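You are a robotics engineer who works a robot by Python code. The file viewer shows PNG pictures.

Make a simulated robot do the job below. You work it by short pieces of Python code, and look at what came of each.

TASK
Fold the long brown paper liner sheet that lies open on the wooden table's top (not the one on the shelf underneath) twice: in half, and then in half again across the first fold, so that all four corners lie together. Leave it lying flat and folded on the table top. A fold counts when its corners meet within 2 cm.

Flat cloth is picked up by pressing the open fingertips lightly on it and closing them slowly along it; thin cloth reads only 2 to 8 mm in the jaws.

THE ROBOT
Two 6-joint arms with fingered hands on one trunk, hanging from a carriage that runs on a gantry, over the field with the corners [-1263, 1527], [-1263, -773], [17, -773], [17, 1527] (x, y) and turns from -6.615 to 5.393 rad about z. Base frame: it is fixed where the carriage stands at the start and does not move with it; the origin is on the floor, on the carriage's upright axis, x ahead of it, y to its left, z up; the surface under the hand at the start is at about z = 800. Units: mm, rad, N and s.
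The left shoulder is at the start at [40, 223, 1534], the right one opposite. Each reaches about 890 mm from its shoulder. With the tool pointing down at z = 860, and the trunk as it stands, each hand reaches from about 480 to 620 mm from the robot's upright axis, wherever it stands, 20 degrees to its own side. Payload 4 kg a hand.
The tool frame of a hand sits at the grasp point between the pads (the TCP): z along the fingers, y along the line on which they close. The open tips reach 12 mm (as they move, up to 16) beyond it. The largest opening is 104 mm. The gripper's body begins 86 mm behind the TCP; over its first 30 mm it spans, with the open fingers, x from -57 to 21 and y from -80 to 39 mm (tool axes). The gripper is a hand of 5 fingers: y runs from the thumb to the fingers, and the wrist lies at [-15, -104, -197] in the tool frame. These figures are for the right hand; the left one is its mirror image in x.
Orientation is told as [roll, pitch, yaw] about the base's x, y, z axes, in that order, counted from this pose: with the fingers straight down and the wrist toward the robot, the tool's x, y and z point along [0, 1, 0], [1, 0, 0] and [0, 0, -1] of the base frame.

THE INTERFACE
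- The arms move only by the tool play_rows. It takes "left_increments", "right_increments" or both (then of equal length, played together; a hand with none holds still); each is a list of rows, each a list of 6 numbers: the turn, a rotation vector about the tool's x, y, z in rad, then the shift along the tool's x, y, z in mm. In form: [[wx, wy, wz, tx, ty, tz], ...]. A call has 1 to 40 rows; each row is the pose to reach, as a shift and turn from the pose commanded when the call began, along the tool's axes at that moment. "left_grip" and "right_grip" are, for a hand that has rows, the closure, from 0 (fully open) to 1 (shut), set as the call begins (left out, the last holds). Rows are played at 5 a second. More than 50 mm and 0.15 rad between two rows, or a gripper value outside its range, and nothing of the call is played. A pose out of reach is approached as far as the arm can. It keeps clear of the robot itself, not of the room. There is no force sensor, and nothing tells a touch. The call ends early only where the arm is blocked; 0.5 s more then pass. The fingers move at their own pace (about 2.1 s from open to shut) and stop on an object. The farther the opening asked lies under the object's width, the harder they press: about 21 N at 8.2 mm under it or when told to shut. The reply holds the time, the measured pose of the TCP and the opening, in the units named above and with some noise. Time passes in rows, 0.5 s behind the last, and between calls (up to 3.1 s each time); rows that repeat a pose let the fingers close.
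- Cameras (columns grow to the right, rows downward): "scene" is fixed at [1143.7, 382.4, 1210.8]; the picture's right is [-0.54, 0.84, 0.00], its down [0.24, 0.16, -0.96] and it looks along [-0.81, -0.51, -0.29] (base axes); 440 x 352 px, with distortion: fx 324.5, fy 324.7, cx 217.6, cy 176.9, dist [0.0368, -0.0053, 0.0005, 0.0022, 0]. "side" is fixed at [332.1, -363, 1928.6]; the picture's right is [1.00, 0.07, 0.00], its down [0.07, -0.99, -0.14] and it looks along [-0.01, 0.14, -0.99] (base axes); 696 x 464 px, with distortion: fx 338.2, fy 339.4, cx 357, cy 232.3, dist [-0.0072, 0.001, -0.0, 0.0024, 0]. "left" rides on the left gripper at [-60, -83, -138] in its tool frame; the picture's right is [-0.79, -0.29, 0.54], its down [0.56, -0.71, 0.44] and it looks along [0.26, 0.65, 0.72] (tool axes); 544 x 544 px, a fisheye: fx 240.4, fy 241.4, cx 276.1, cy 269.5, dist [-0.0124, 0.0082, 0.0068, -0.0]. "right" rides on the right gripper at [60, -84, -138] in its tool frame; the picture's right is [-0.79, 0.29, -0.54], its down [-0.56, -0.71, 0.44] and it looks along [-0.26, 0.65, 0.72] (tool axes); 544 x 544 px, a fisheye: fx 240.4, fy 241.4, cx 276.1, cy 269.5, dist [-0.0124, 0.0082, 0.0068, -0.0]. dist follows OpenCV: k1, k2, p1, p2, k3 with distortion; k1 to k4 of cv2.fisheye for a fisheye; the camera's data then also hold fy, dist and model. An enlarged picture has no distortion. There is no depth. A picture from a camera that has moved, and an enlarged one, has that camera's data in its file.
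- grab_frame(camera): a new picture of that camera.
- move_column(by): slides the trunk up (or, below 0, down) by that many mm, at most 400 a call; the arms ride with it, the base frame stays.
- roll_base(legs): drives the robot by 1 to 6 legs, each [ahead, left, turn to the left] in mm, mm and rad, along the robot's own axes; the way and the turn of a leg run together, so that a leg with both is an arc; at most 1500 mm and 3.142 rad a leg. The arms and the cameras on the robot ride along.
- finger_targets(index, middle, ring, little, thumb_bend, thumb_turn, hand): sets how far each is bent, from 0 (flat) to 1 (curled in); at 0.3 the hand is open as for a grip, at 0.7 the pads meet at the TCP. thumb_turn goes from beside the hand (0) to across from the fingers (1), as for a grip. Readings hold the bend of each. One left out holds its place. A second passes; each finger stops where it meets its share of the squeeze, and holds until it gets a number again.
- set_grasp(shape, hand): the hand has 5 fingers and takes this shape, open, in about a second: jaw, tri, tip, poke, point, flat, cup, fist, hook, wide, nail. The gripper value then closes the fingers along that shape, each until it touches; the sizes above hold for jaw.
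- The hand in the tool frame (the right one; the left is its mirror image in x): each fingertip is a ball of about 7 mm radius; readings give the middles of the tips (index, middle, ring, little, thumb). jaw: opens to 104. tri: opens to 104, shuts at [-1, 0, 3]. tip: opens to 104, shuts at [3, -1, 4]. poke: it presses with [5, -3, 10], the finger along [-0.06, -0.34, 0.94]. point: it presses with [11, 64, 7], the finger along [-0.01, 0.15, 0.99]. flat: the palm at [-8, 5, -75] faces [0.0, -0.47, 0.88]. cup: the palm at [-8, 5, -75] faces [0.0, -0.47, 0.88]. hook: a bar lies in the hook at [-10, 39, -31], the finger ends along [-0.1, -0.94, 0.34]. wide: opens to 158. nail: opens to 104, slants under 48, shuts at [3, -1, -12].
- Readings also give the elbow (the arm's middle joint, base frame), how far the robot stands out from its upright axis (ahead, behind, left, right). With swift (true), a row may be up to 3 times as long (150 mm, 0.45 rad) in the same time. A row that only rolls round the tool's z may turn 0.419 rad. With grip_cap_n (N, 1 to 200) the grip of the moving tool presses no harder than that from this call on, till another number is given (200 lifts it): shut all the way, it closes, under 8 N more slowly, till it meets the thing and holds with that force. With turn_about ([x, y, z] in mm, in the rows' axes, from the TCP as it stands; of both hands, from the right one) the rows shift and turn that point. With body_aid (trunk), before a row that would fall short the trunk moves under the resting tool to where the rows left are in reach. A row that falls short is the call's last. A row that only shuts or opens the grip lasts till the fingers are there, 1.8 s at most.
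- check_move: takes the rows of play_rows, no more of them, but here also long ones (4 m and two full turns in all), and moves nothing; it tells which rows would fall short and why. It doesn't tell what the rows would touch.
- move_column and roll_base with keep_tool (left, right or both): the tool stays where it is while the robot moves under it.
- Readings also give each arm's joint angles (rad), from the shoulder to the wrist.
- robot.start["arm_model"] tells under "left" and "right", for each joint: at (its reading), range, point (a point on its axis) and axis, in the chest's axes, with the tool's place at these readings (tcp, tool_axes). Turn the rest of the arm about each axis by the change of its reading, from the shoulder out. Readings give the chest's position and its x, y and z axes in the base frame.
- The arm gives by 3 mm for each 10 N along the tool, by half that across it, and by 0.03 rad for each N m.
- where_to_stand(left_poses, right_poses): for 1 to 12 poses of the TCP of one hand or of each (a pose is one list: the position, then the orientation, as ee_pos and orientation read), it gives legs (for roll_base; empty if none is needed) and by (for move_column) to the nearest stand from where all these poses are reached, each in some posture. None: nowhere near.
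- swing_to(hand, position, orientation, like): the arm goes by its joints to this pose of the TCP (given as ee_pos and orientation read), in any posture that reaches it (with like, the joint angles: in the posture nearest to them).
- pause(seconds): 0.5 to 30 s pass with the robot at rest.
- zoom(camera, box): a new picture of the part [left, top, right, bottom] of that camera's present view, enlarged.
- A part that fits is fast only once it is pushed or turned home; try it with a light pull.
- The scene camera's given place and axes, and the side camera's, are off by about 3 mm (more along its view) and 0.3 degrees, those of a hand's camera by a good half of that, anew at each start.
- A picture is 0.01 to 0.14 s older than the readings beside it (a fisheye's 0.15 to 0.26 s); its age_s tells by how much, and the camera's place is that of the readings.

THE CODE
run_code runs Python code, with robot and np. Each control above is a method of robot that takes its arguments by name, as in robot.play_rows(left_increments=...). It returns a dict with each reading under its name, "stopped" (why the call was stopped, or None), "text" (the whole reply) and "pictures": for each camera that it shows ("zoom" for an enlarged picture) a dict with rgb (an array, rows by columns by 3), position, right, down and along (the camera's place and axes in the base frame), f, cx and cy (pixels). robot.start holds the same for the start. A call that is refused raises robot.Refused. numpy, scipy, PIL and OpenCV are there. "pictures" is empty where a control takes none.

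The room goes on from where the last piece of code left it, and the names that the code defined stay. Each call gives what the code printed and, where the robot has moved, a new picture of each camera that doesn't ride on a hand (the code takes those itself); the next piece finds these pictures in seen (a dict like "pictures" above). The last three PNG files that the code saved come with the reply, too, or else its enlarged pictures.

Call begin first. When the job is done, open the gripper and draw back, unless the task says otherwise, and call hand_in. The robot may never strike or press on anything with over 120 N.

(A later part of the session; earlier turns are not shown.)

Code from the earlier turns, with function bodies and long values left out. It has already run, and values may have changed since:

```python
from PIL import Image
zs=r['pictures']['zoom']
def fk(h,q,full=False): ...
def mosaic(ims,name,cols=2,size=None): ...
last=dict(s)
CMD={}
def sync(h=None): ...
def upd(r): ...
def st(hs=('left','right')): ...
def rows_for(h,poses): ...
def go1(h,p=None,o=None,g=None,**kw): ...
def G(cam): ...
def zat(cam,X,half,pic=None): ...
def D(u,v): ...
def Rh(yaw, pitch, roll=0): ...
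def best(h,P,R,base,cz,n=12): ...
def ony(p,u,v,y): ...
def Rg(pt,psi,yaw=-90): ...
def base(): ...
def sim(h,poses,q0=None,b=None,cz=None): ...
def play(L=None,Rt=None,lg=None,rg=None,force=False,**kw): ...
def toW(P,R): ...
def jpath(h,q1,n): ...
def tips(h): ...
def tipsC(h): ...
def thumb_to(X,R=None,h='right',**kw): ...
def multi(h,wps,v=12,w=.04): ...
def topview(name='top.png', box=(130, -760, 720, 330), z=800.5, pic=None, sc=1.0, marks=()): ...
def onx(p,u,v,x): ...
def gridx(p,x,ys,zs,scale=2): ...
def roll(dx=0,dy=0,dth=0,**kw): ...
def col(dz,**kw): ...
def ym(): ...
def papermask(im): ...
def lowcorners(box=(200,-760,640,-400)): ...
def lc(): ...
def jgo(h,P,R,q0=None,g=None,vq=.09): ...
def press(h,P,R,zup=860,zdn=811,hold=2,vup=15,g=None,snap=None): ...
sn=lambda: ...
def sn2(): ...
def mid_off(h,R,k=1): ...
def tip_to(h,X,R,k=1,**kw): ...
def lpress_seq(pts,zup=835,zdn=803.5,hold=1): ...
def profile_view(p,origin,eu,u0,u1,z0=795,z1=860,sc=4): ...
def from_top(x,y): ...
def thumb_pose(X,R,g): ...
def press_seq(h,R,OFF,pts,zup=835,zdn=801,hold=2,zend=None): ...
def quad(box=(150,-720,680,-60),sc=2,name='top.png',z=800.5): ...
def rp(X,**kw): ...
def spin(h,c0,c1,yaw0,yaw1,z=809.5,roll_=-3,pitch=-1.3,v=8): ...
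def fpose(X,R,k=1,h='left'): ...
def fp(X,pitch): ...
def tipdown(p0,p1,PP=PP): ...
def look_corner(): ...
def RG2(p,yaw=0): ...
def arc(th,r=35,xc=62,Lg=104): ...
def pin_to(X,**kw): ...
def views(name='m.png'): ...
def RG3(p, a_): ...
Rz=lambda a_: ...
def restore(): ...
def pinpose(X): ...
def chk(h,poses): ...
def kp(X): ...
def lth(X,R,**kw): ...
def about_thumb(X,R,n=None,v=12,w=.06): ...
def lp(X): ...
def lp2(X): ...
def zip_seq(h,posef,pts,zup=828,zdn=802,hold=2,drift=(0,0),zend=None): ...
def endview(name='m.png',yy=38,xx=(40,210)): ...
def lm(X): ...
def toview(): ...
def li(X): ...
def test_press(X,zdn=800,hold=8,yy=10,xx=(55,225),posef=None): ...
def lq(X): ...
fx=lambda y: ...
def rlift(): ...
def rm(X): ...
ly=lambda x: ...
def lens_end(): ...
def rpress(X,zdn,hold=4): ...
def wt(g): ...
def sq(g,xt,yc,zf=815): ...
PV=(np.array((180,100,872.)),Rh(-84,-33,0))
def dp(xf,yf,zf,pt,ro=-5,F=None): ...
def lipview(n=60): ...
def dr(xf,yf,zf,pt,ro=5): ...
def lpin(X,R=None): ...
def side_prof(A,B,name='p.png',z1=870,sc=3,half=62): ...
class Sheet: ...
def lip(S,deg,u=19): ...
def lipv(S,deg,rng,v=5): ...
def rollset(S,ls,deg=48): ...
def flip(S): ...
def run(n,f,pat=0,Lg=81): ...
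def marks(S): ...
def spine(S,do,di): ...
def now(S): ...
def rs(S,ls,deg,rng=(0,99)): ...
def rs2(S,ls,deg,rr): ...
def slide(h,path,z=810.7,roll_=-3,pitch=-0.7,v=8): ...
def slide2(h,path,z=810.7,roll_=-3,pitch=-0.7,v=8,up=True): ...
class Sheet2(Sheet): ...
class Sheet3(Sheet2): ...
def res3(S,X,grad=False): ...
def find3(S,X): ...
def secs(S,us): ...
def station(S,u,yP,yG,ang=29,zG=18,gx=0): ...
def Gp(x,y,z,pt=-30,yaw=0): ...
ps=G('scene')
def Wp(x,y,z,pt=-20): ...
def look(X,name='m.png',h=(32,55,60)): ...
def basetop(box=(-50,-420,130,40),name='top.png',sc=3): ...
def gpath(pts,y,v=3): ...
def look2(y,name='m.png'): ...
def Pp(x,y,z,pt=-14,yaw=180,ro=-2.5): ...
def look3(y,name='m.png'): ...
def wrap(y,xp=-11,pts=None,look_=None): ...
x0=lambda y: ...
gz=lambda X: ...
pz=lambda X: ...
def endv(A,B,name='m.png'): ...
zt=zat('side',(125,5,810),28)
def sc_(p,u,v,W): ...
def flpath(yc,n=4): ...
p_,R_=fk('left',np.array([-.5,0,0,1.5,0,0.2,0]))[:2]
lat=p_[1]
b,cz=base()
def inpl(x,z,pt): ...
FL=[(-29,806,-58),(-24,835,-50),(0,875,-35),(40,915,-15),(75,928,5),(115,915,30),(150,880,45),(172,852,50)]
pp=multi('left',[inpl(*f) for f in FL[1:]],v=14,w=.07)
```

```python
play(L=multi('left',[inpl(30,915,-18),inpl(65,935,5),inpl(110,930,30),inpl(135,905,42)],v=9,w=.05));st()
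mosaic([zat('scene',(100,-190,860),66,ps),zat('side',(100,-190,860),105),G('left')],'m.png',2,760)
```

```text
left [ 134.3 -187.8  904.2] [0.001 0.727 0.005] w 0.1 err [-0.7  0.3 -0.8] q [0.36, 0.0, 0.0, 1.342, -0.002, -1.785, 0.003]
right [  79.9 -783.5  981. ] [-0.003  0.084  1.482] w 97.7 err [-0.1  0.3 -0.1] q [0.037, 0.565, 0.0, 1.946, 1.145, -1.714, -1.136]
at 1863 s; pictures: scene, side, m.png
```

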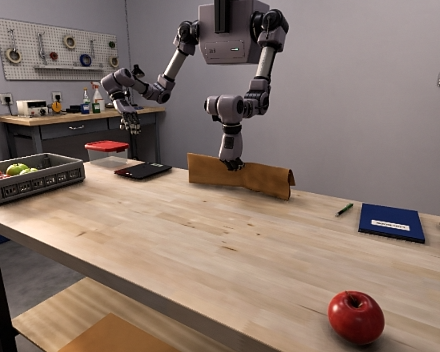

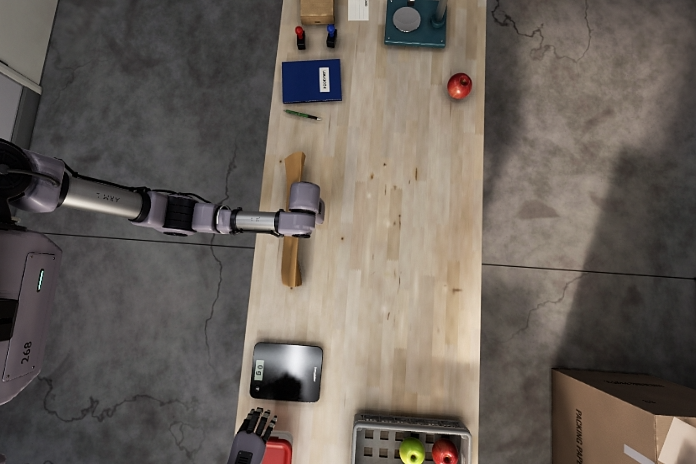

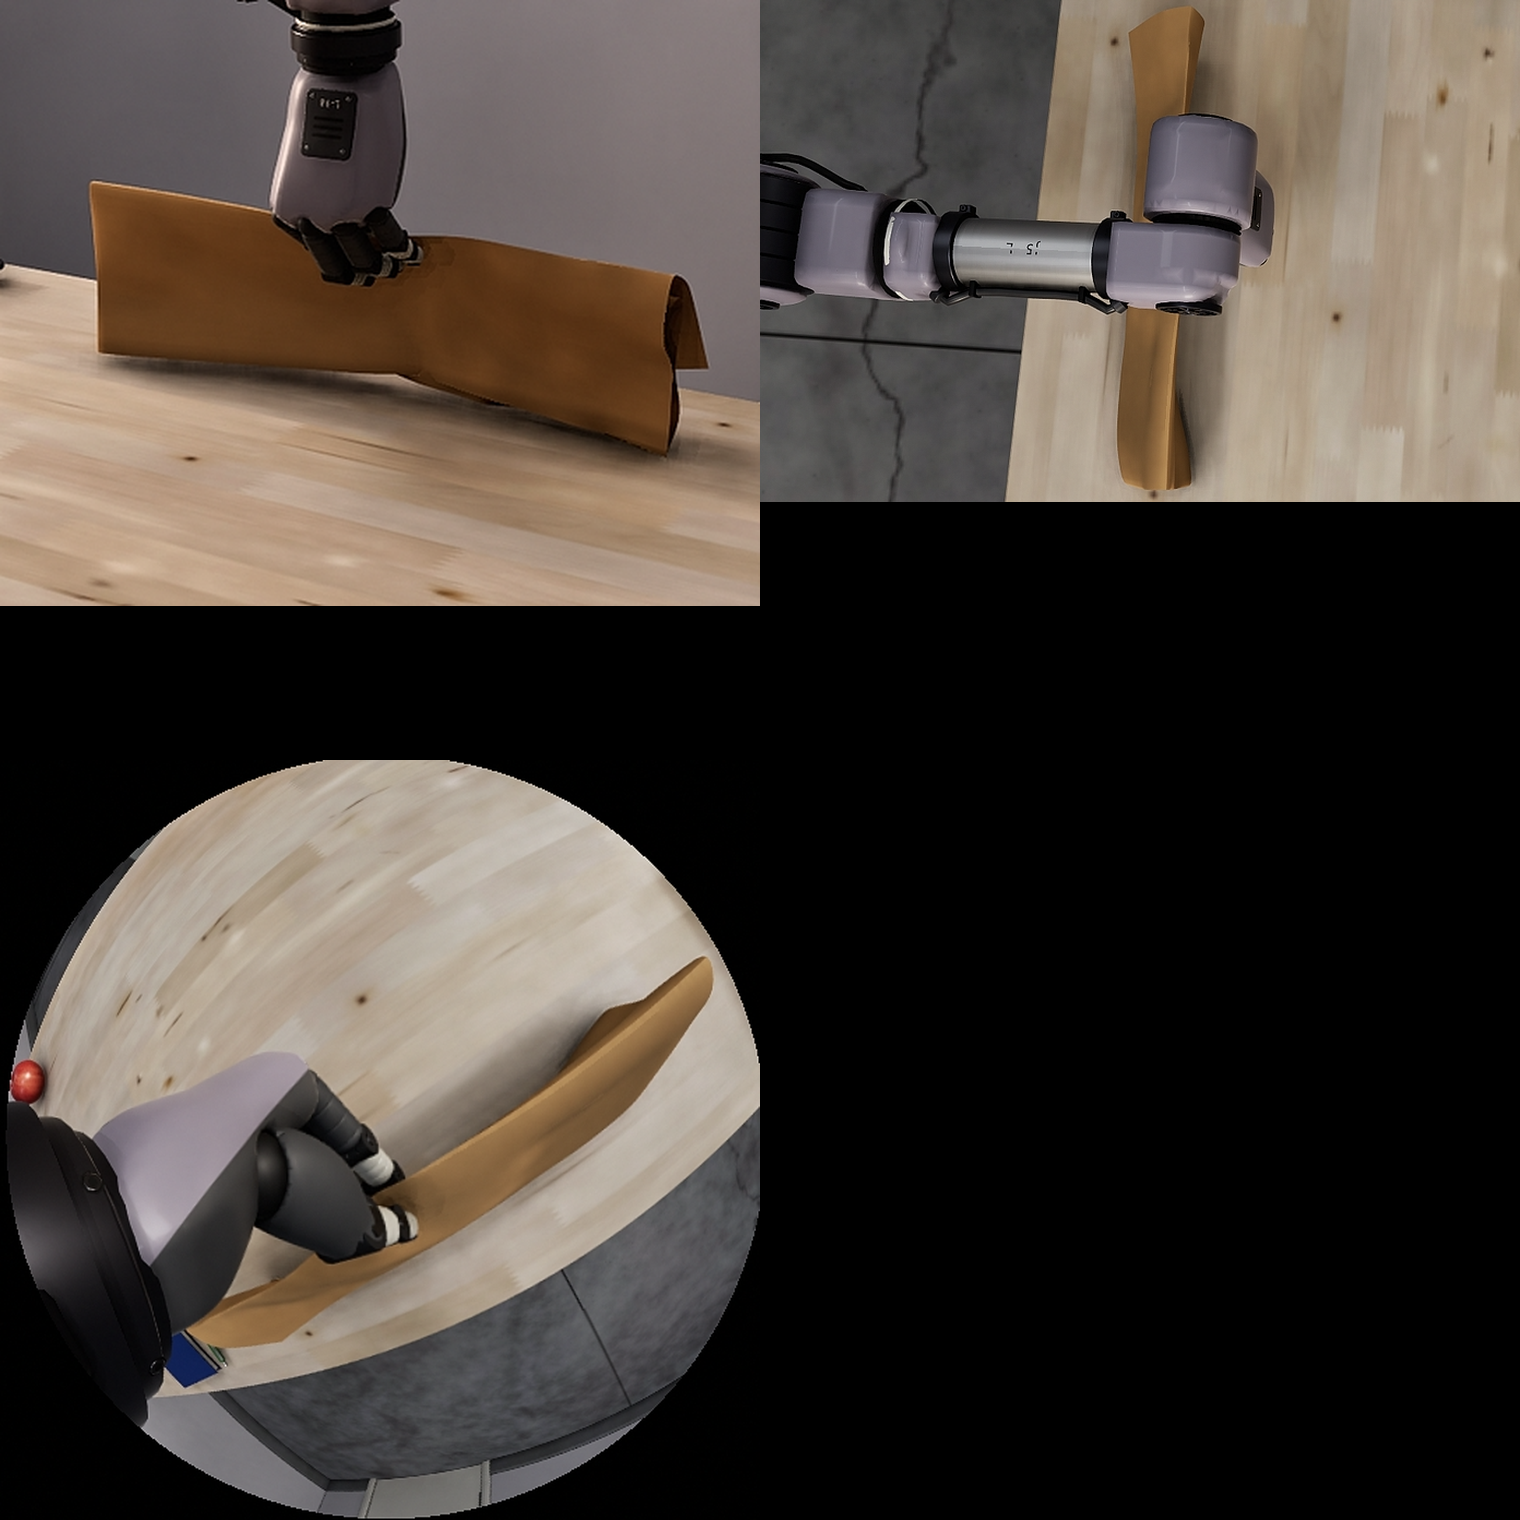

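```python
play(L=multi('left',[inpl(150,899,44),inpl(185,889,47)],v=6,w=.05));st()
mosaic([zat('scene',(140,-190,850),70,ps),zat('side',(140,-190,860),105)],'m.png',2,760)
```

```text
left [ 183.4 -189.3  888.7] [0.    0.819 0.005] w 0.1 err [-1.6 -1.2 -0.3] q [0.62, 0.0, 0.0, 0.855, 0.0, -1.648, 0.003]
right [  80.3 -783.5  981.1] [-0.003  0.084  1.482] w 97.7 err [0.3 0.3 0. ] q [0.037, 0.565, 0.0, 1.946, 1.145, -1.714, -1.136]
at 1868 s; pictures: scene, side, m.png
```

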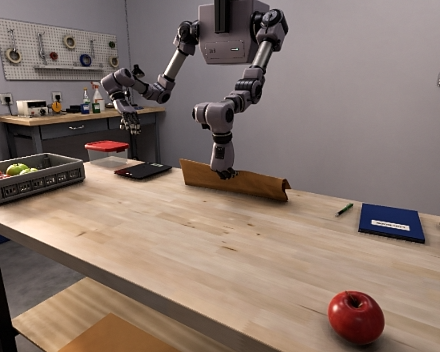

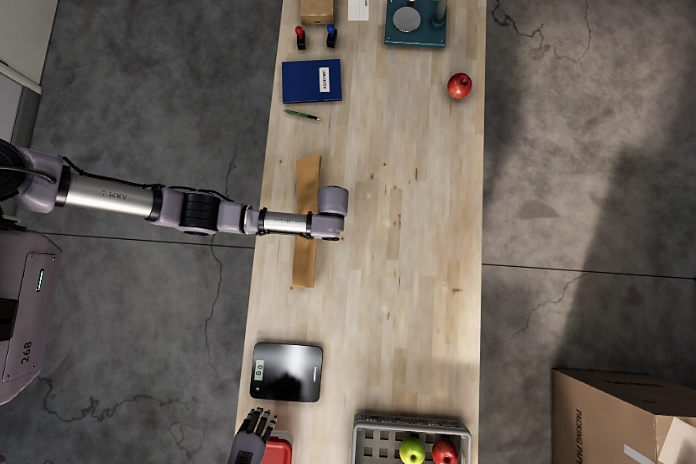

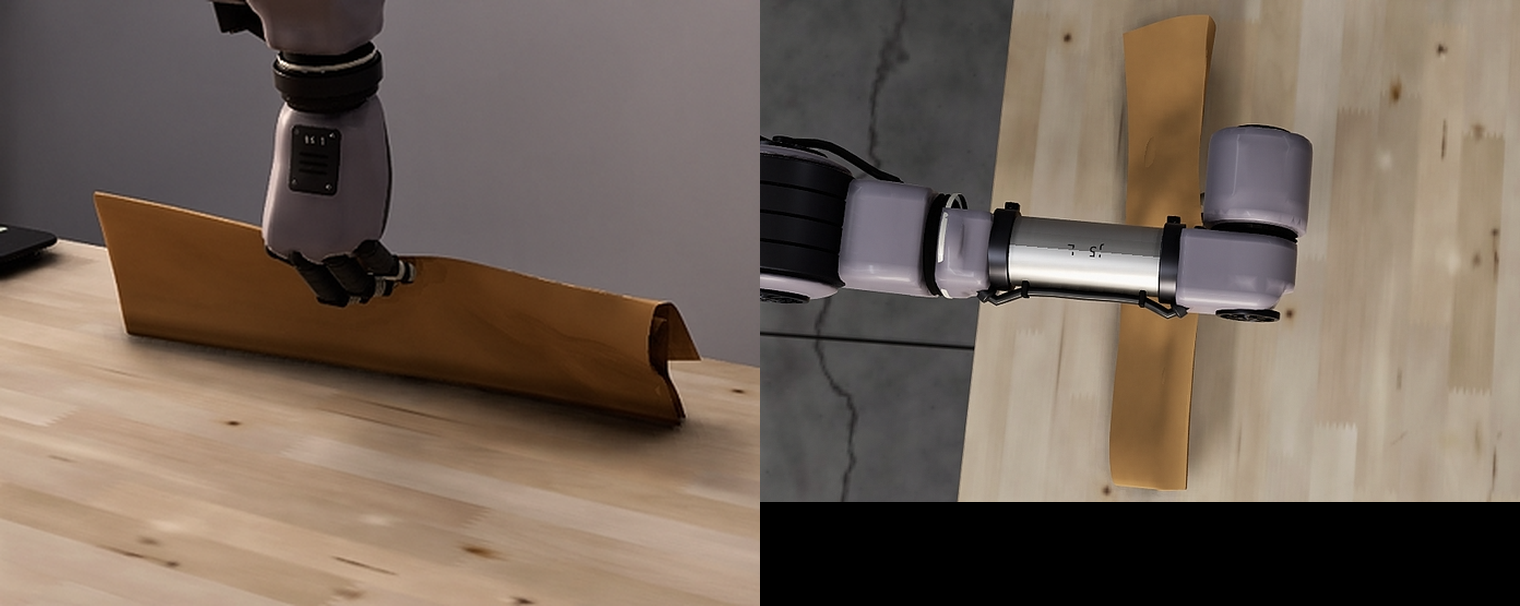

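```python
play(L=multi('left',[inpl(190,880,50)],v=4,w=.05))
roll(45,0,0);P=CMD['left'][0];print(P)
play(L=multi('left',[inpl(P[0]+2,860,54),inpl(P[0]-2,845,57)],v=4,w=.04));st()
play(L=[CMD['left']]*8,lg=.72,grip_cap_n=200);print(tips('left').round(1))
mosaic([zat('scene',(180,-190,830),72,ps),zat('side',(170,-190,830),105)],'m.png',2,760)
```

```text
[ 232.4 -190.5  879.8]
Traceback (most recent call last):
  File "code222", line 3, in <module>
    play(L=multi('left',[inpl(P[0]+2,860,54),inpl(P[0]-2,845,57)],v=4,w=.04));st()
    ~~~~^^^^^^^^^^^^^^^^^^^^^^^^^^^^^^^^^^^^^^^^^^^^^^^^^^^^^^^^^^^^^^^^^^^^^
  File "code21", line 17, in play
    if 'fall short' in t and 'would fall short' in t: raise RuntimeError(t[:500])
                                                      ^^^^^^^^^^^^^^^^^^^^^^^^^^^
RuntimeError: left hand would fall short: row 4, 5, 6, 7, 8, 9 (row 4: joint 3 at its end (1 is at the shoulder); short by 6.0 mm and 0.017 rad; the last pose is in reach with the trunk moved by -150.0 mm; with body_aid the robot looks for a place from which the rows are in reach)
left fingertips at the last pose, as now bent (base frame): [[230.0, -195.0, 839.0], [230.0, -179.0, 840.0], [231.0, -163.0, 845.0], [243.0, -146.0, 851.0], [223.0, -189.0, 851.0]]
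at 1872 s; pictures: scene, side
```

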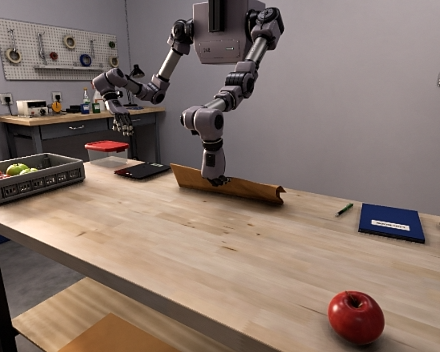

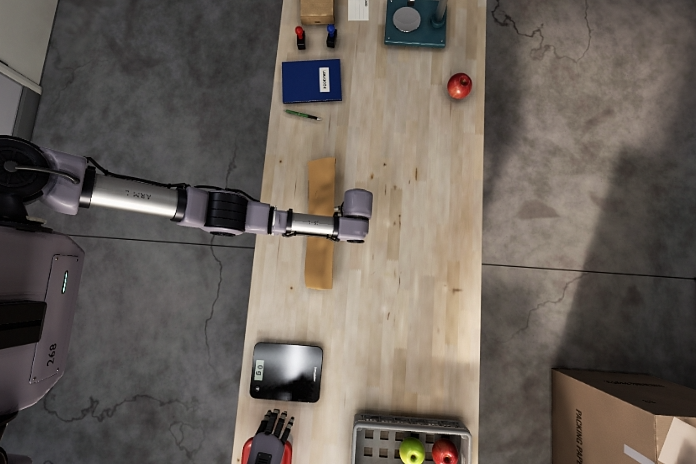

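```python
go1('right',CMD['right'][0]+[0,0,60],v=20)
roll(75,0,0,keep_tool='left');P=CMD['left'][0];print(P,base());st()
play(L=multi('left',[inpl(P[0]+8,862,53),inpl(P[0]+10,845,55)],v=4,w=.04));st()
play(L=[CMD['left']]*8,lg=.72,grip_cap_n=200);print(tips('left').round(1))
mosaic([zat('scene',(180,-190,830),72,ps),zat('side',(170,-190,830),105)],'m.png',2,760)
```

```text
[ 233.4 -189.5  879.7] ((-194.6, -458.1, -0.004), 1422.5)
left [ 233.4 -189.5  879.7] [-0.004  0.873  0.003] w 0.1 err [0. 0. 0.] q [0.4, 0.0, 0.0, 1.171, 0.003, -1.798, 0.003]
right [ 199.2 -783.4 1039.2] [-0.002  0.083  1.483] w 97.7 err [0. 0. 0.] q [0.072, 0.689, 0.0, 2.068, 1.292, -1.733, -0.981]
left [ 243.5 -190.4  846.9] [ 0.003  0.96  -0.002] w 0.1 err [ 0.1 -1.1  1.9] q [0.543, -0.003, 0.0, 0.803, -0.005, -1.662, -0.002]
right [ 199.1 -783.6 1039.1] [-0.002  0.083  1.483] w 97.7 err [-0.1 -0.2 -0.1] q [0.072, 0.689, 0.0, 2.068, 1.292, -1.733, -0.981]
[[ 252.8 -197.2  826.1]
 [ 252.1 -180.2  826.7]
 [ 256.  -162.9  829.2]
 [ 266.4 -142.2  834.8]
 [ 227.7 -190.7  863.4]]
at 1884 s; pictures: scene, side, m.png
```

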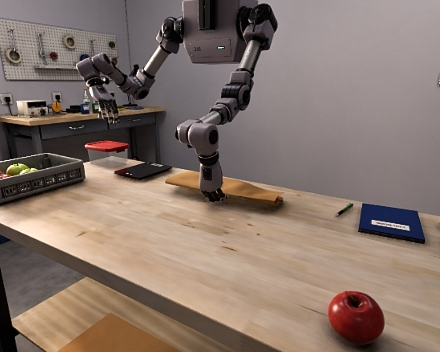

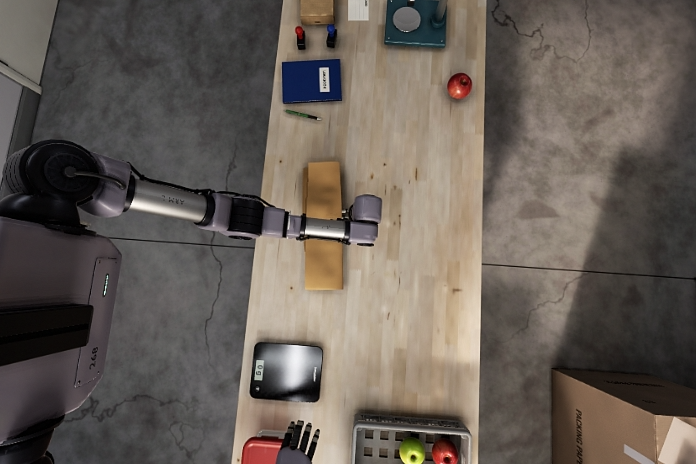

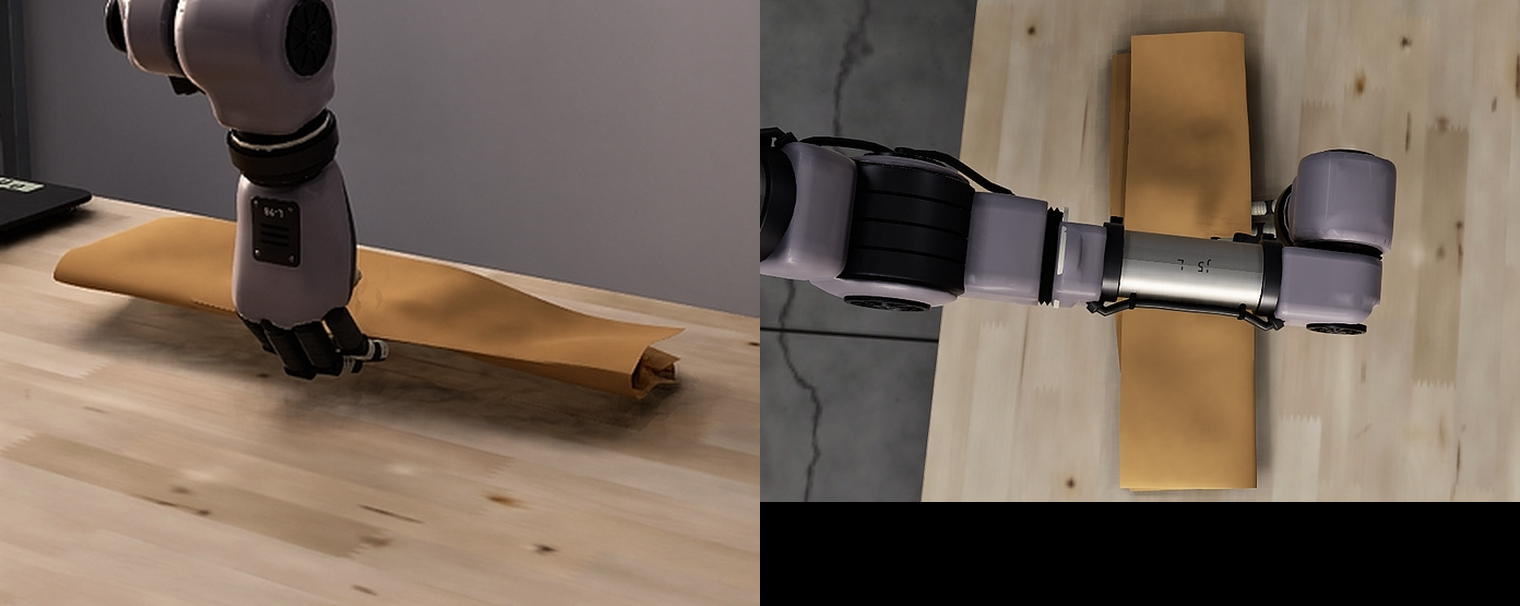

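```python
play(L=multi('left',[inpl(265,842,42),inpl(300,845,28),inpl(315,900,20),inpl(290,960,5)],v=8,w=.05))
b,_=base();roll(-20,250,0);print(base())
play(L=multi('left',[(np.array([250,100,960.]),Rh(-60,-10,0)),(PV[0]+[60,-5,40],PV[1]),(PV[0]+[60,-5,0],PV[1])],v=20,w=.1),lg=.875);robot.pause(seconds=.5)
b_,_=topview(None,(90,-430,390,60),z=801,sc=2.2);Image.fromarray(b_).save('t1.png')
mosaic([zat('scene',(210,-190,820),66,ps),G('left')],'m.png',2,800)
```

```text
((-213.0, -215.1, 0.005), 1422.6)
at 1900 s; pictures: scene, side, t1.png, m.png
```

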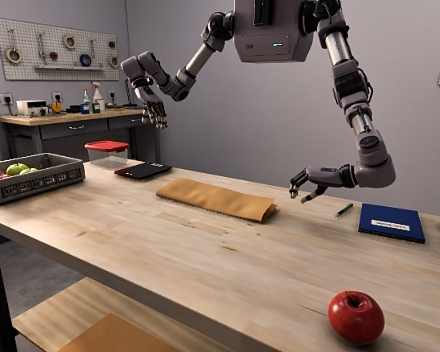

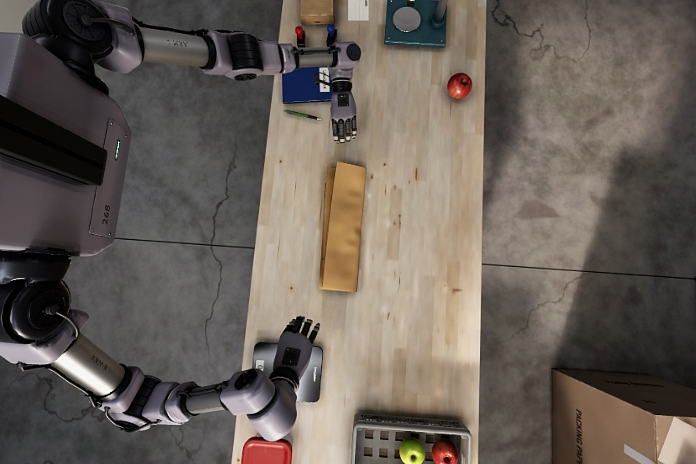

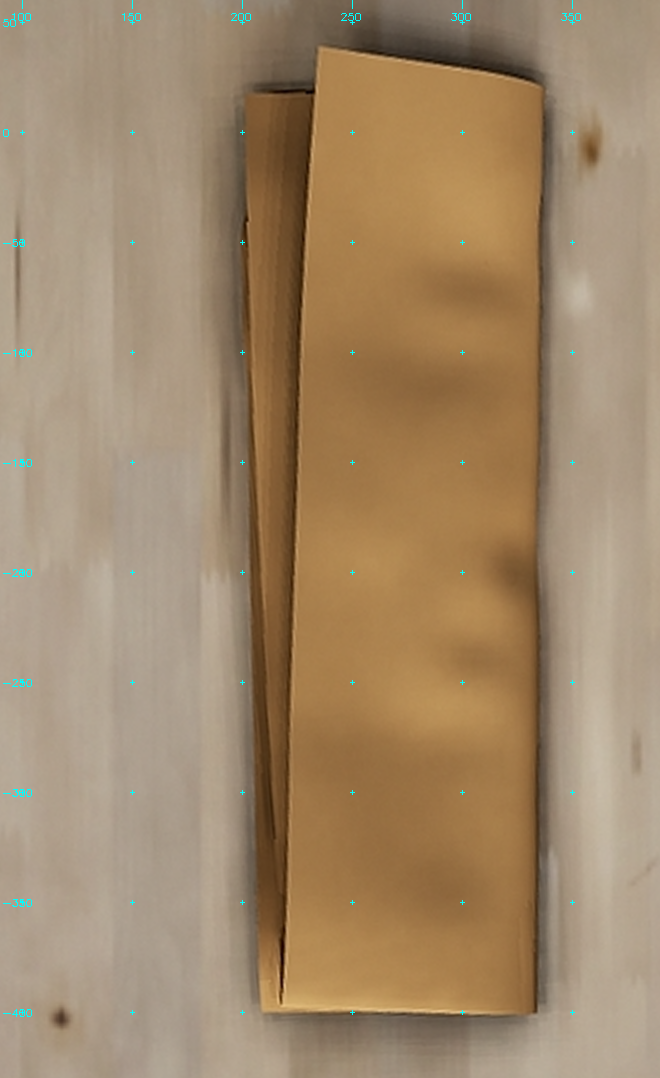

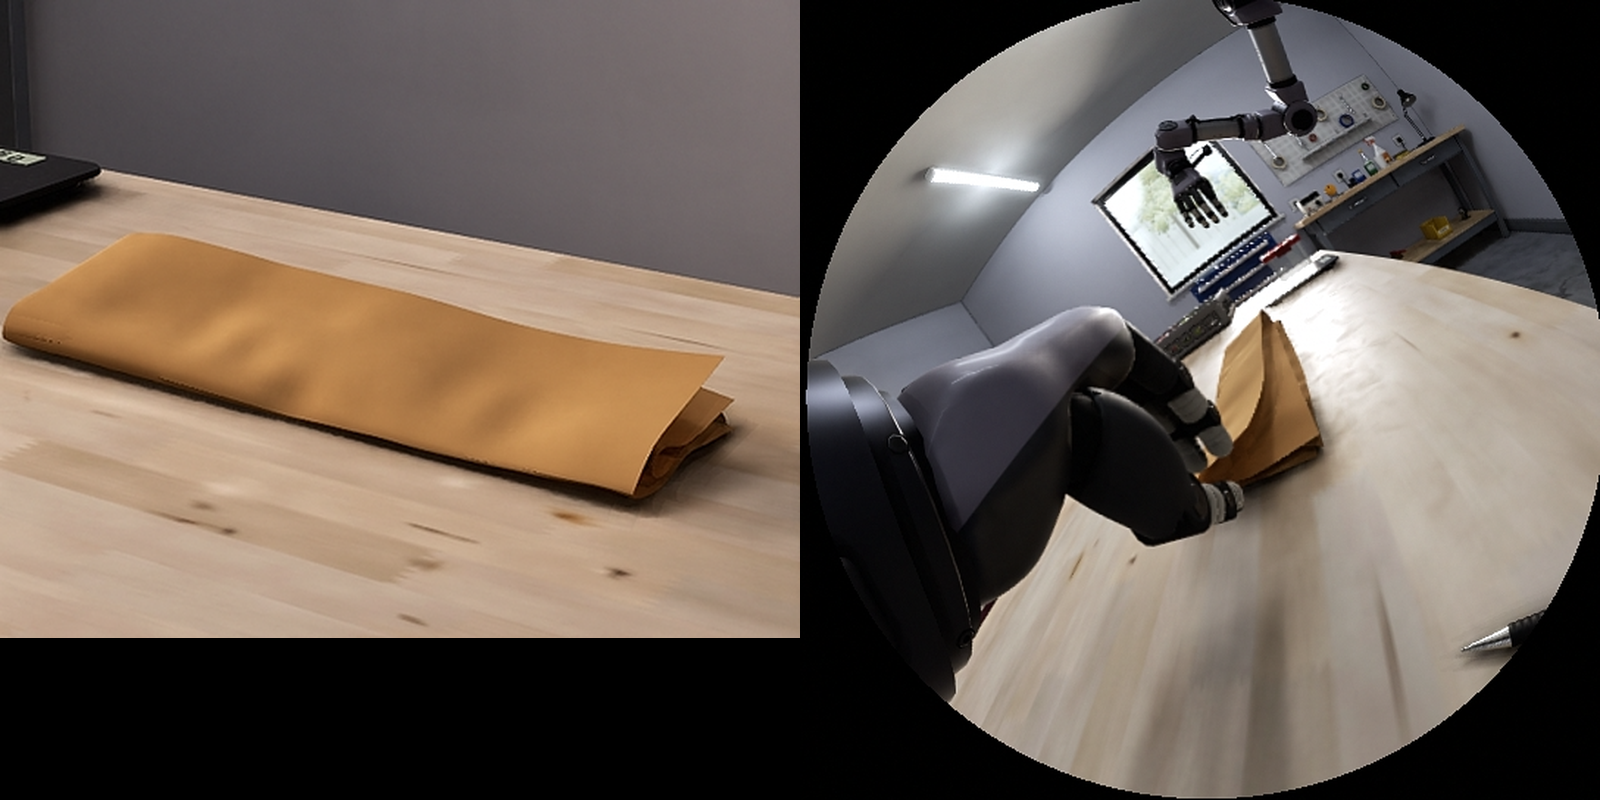

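```python
roll(95,0,0);robot.pause(seconds=.5)
zl=endv((202,20),(337,20))
```

```text
[260.5 233.6 943.7]
at 1905 s; pictures: scene, side, m.png, q_m.png
```

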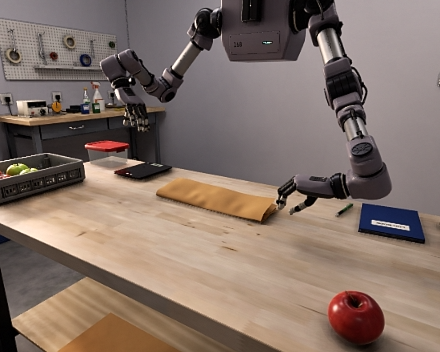

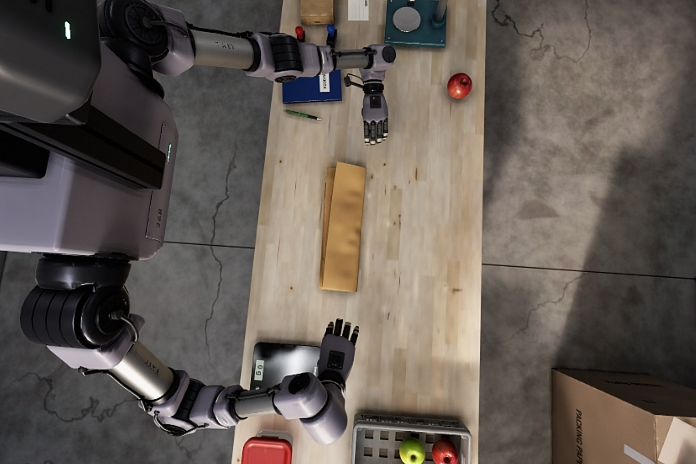

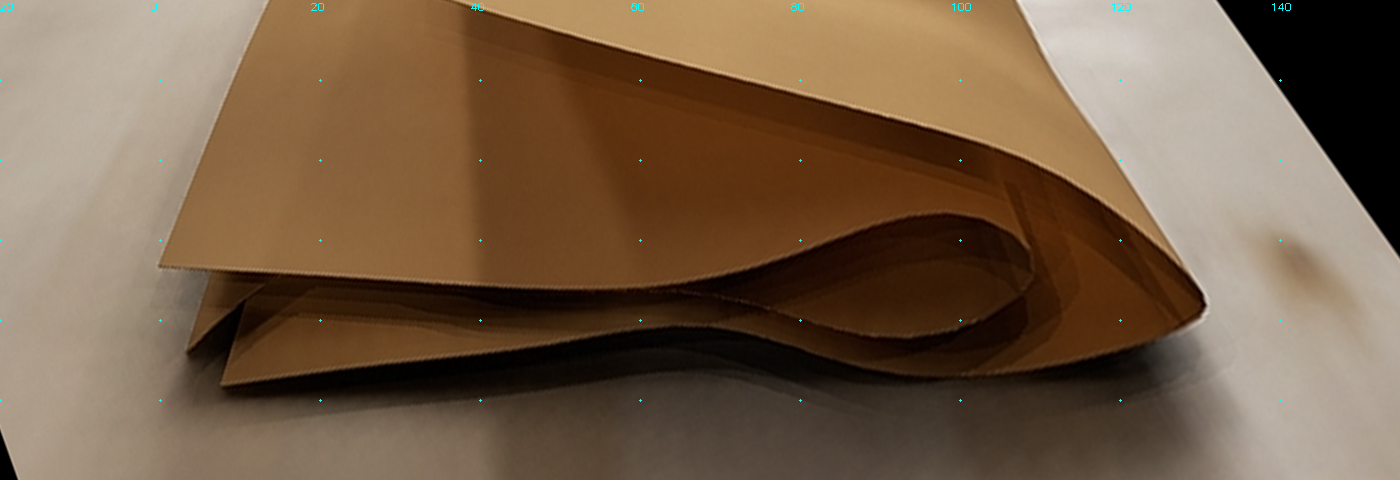

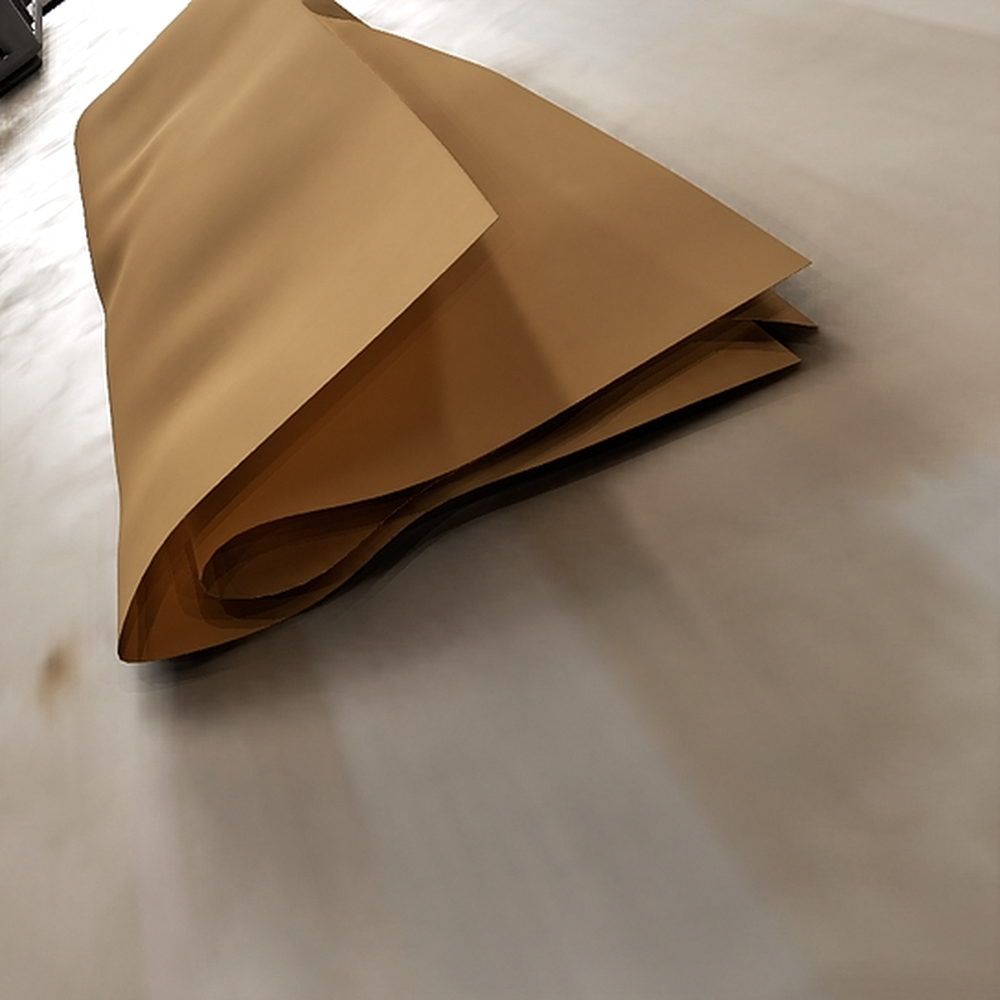

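```python
go1('left',CMD['left'][0]+[0,0,60],v=15);go1('left',(230,10,1020),Rh(-88,-8,0),v=25,w=.1)
b,_=base();roll(-200-b[0],20-b[1],0);print(base());st()
go1('right',(270,-190,920),Rh(90,-.7,3),g=0,v=25,w=.1)
print(chk('right',[((260,-190,811),Rh(45,-.7,3)),((245,-190,811),Rh(0,-.7,3))])[:250])
```

```text
((-203.0, 10.3, 0.007), 1421.3)
left [ 145.7  238.9 1018.9] [-0.001 -0.145 -1.534] w 14.5 err [0. 0. 0.] q [-0.068, 0.508, 0.0, 2.19, 1.311, -1.672, -1.0]
right [ 191.4 -305.5 1039.8] [-0.001  0.085  1.491] w 97.7 err [0. 0. 0.] q [0.072, 0.689, 0.0, 2.068, 1.292, -1.733, -0.981]
every row is in reach
right fingertips at the last pose, as now bent (base frame): [[299.0, -180.0, 809.0], [304.0, -200.0, 808.0], [304.0, -221.0, 809.0], [300.0, -246.0, 827.0], [185.0, -189.0, 810.0]]
at 1915 s; pictures: scene, side
```

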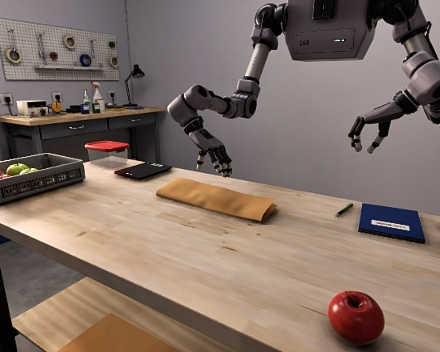

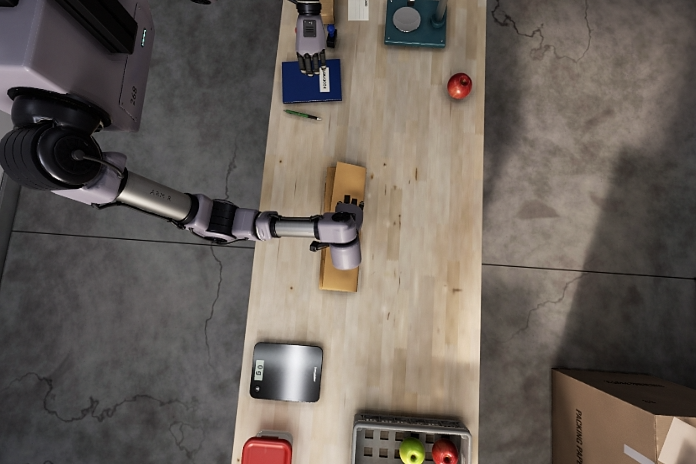

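```python
slide('right',[(270,-190,90),(258,-190,45),(240,-190,0)],z=811.5,roll_=3,v=7)
go1('right',(200,-320,980),Rh(70,0,0),v=25,w=.12)
b,_=base();roll(20-b[0]-5,-190-b[1],0);print(base())
upd(robot.set_grasp(shape='flat',hand='right'));upd(robot.set_grasp(shape='flat',hand='left'));upd(robot.pause(seconds=3));sync();st()
FP=np.array(last['right_fingertips']);FG=np.array(last['left_fingertips']);print(FP,FG)
b_,_=topview(None,(0,-300,500,-80),z=801,sc=2.6);Image.fromarray(b_).save('t1.png')
mosaic([zat('scene',(280,-190,820),66,ps)],'m.png',1,1200)
```

```text
[809.9 808.8 810.3 827.8 810.6]
[809.4 808.9 811.8 827.7 810.7]
((13.8, -182.6, 0.01), 1421.0)
left [ 360.7   41.9 1019.5] [-0.003 -0.145 -1.534] w 96.4 err [0. 0. 0.] q [-0.068, 0.508, 0.0, 2.19, 1.311, -1.672, -1.0]
right [ 417.2 -518.6  980.2] [0.    0.    1.219] w 96.1 err [0. 0. 0.] q [-0.054, 0.709, 0.0, 1.946, 1.253, -1.417, -0.942]
[[ 14.6  96.  -24.4]
 [ -9.5 107.  -19.2]
 [-34.7  97.5 -24. ]
 [-58.8  75.2 -36.2]
 [ 39.4  56.9 -46.5]] [[-15.2  95.8 -25.1]
 [  9.9 105.4 -20.5]
 [ 35.   97.4 -23.2]
 [ 59.6  75.4 -36. ]
 [-40.7  55.6 -47. ]]
at 1940 s; pictures: scene, side, t1.png, m.png
```

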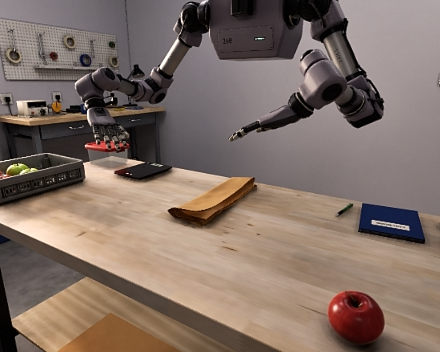

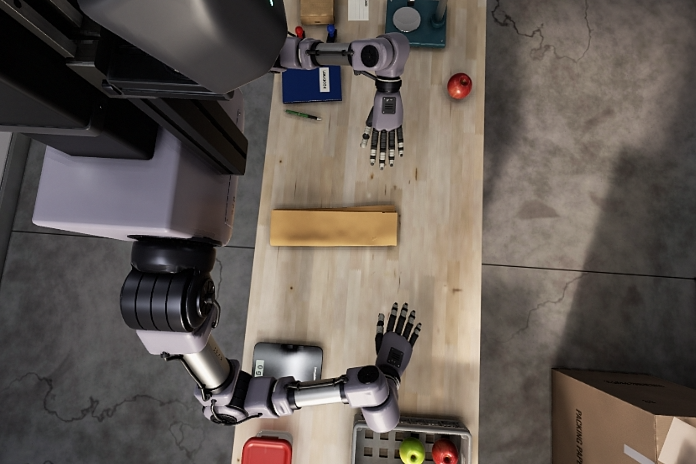

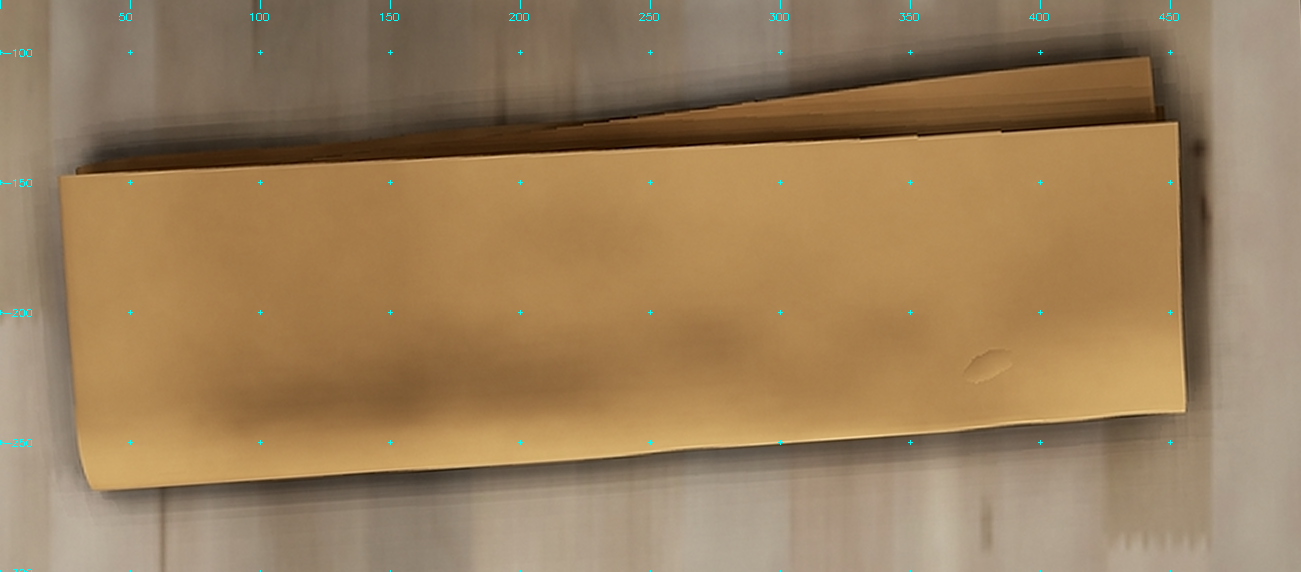

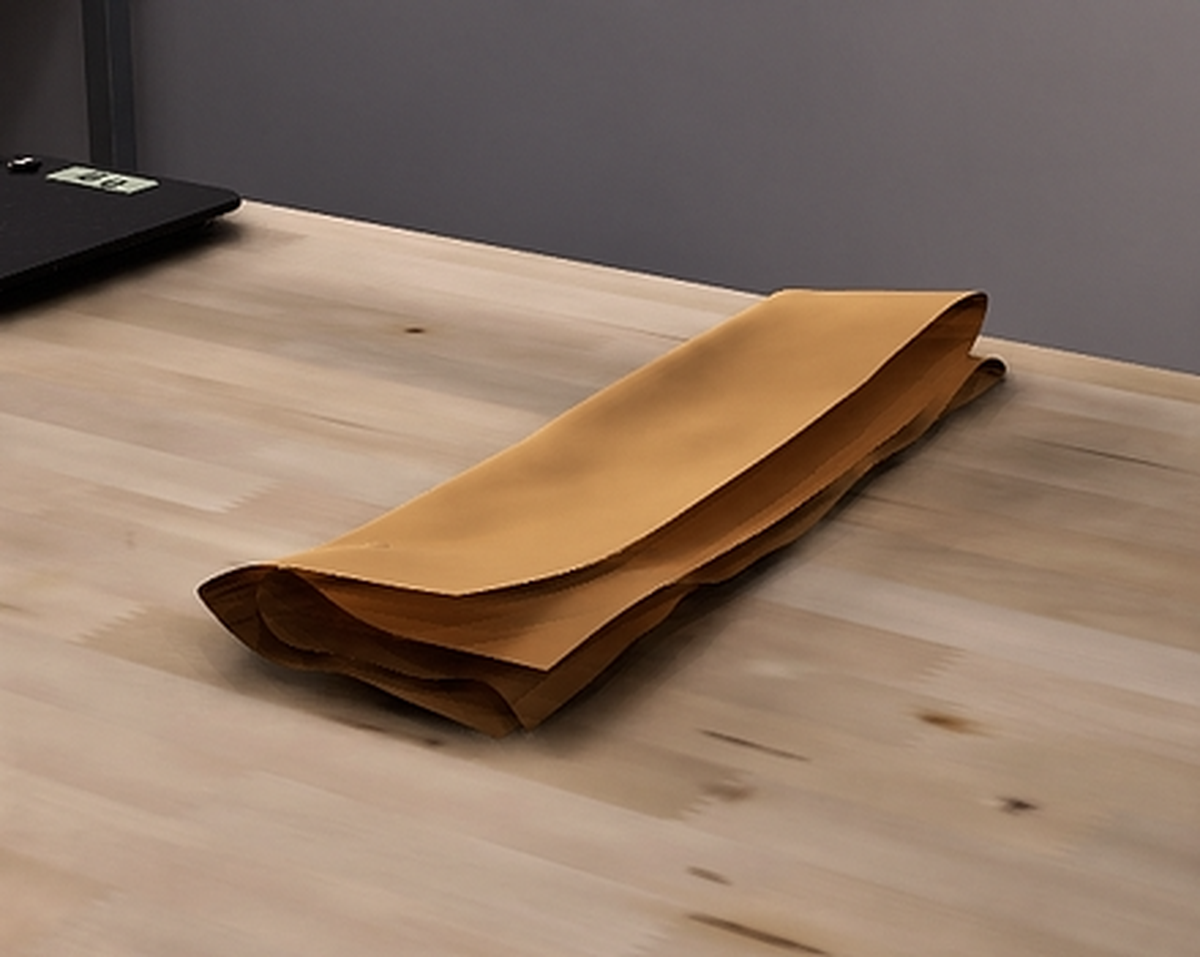

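```python
def two(X=(445,-165,815),hs=20,ht=30,name='m.png'):
    global zs,zt
    zs=zat('scene',X,hs*1.6,ps);zt=zat('side',X,ht)
    mosaic([zs,zt],name,2,900)
two()
A=np.array([440,-106,0.]);B=np.array([200,-129,0.]);eu=(B-A)/np.linalg.norm(B-A)
p=zat('scene',(340,-115,820),32,ps);Image.fromarray(profile_view(p,A,eu,-30,240,790,860,5)).save('p1.png')
```

```text
at 1940 s; pictures: m.png, p1.png
```

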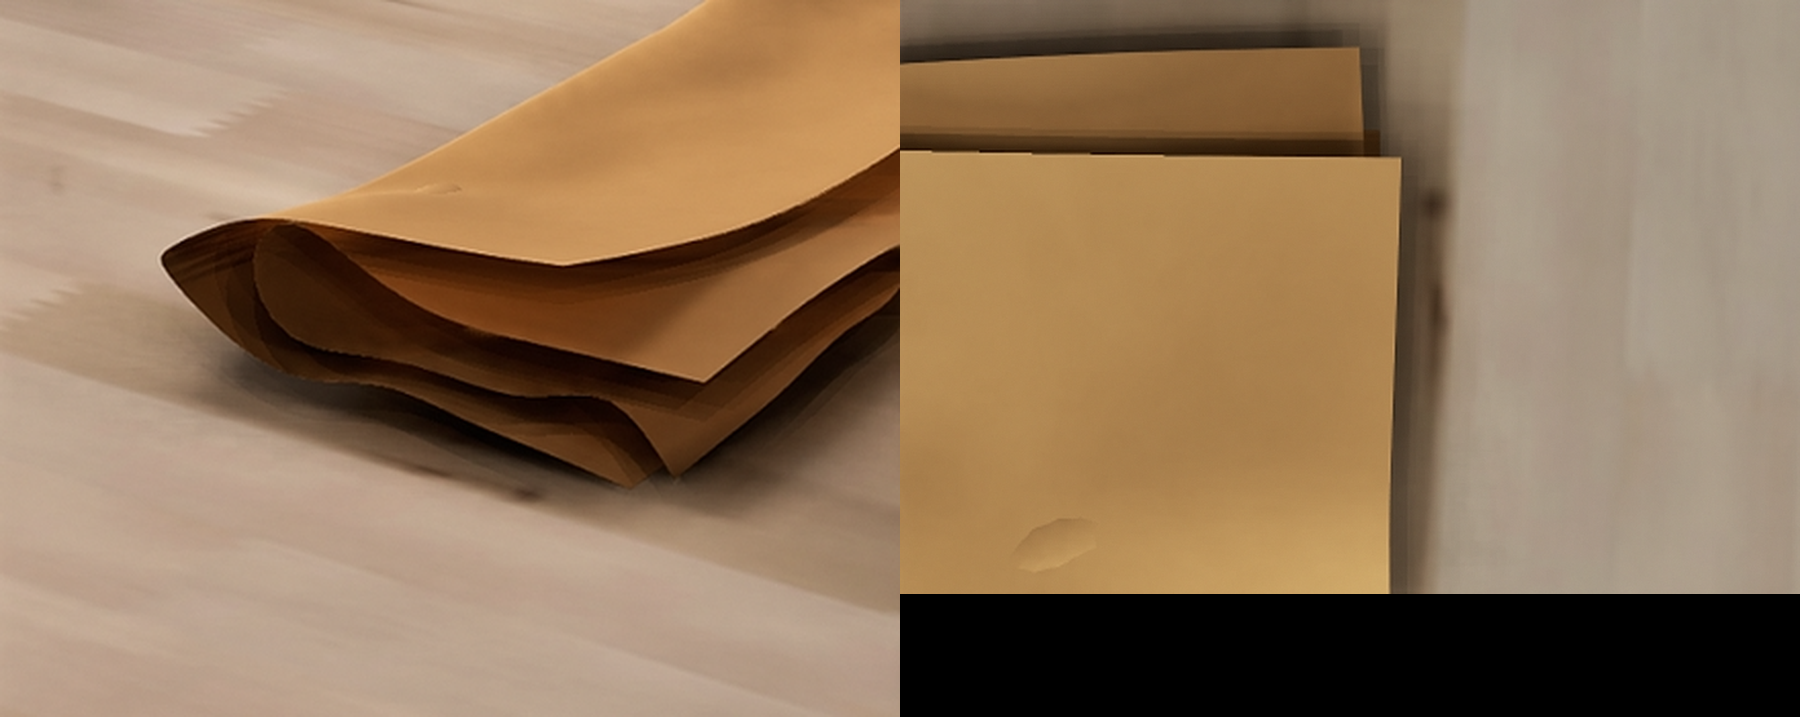

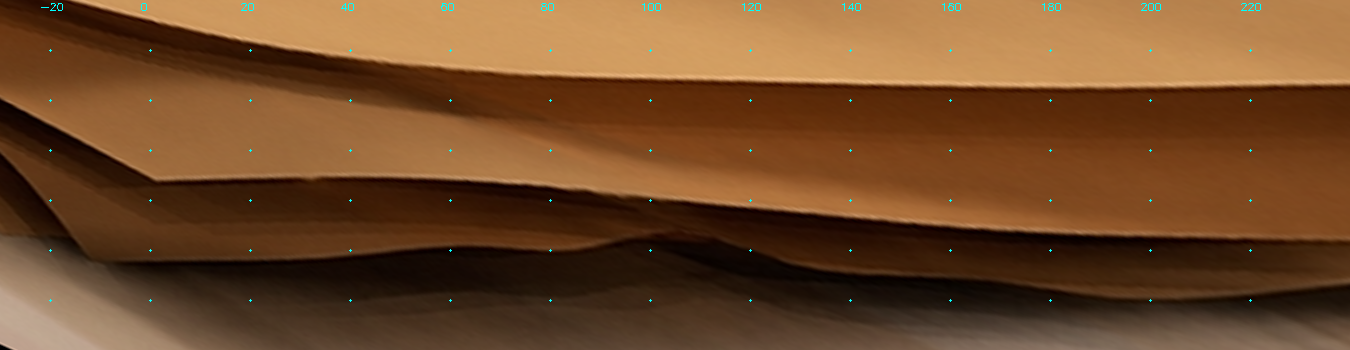

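```python
def Lf(x,y,z,pt=-14,yaw=-86,ro=0): R=Rh(yaw,pt,ro);return (np.array([x,y,z])-R@FG[1],R)
def Rf(x,y,z,pt=-14,yaw=94,ro=0): R=Rh(yaw,pt,ro);return (np.array([x,y,z])-R@FP[1],R)
col(-50)
go1('right',*Rf(420,-290,880),v=25,w=.08);go1('left',*Lf(412,-70,880),v=25,w=.08)
go1('right',*Rf(422,-262,820),v=8);go1('right',*Rf(422,-250,820),v=3)
go1('left',*Lf(412,-88,822),v=8);go1('left',*Lf(412,-101,822),v=3);st()
print(tips('left')[1].round(1),tips('right')[1].round(1))
go1('left',*Lf(413,-116,822),v=2)
two(hs=22,ht=36)
```

```text
left [395.6  -5.5 776.4] [ 0.002 -0.243 -1.5  ] w 96.4 err [ 0.3 -0.9 -0.2] q [0.04, 0.155, 0.0, 1.487, 1.045, -1.504, -1.574]
right [ 420.1 -348.   777.3] [ 0.002 -0.246  1.64 ] w 96.1 err [0.7 1.6 1.8] q [0.171, 0.122, 0.0, 1.333, 1.005, -1.6, -1.679]
[ 412.3 -101.9  821.7] [ 422.8 -248.5  822. ]
at 1954 s; pictures: scene, side, m.png
```

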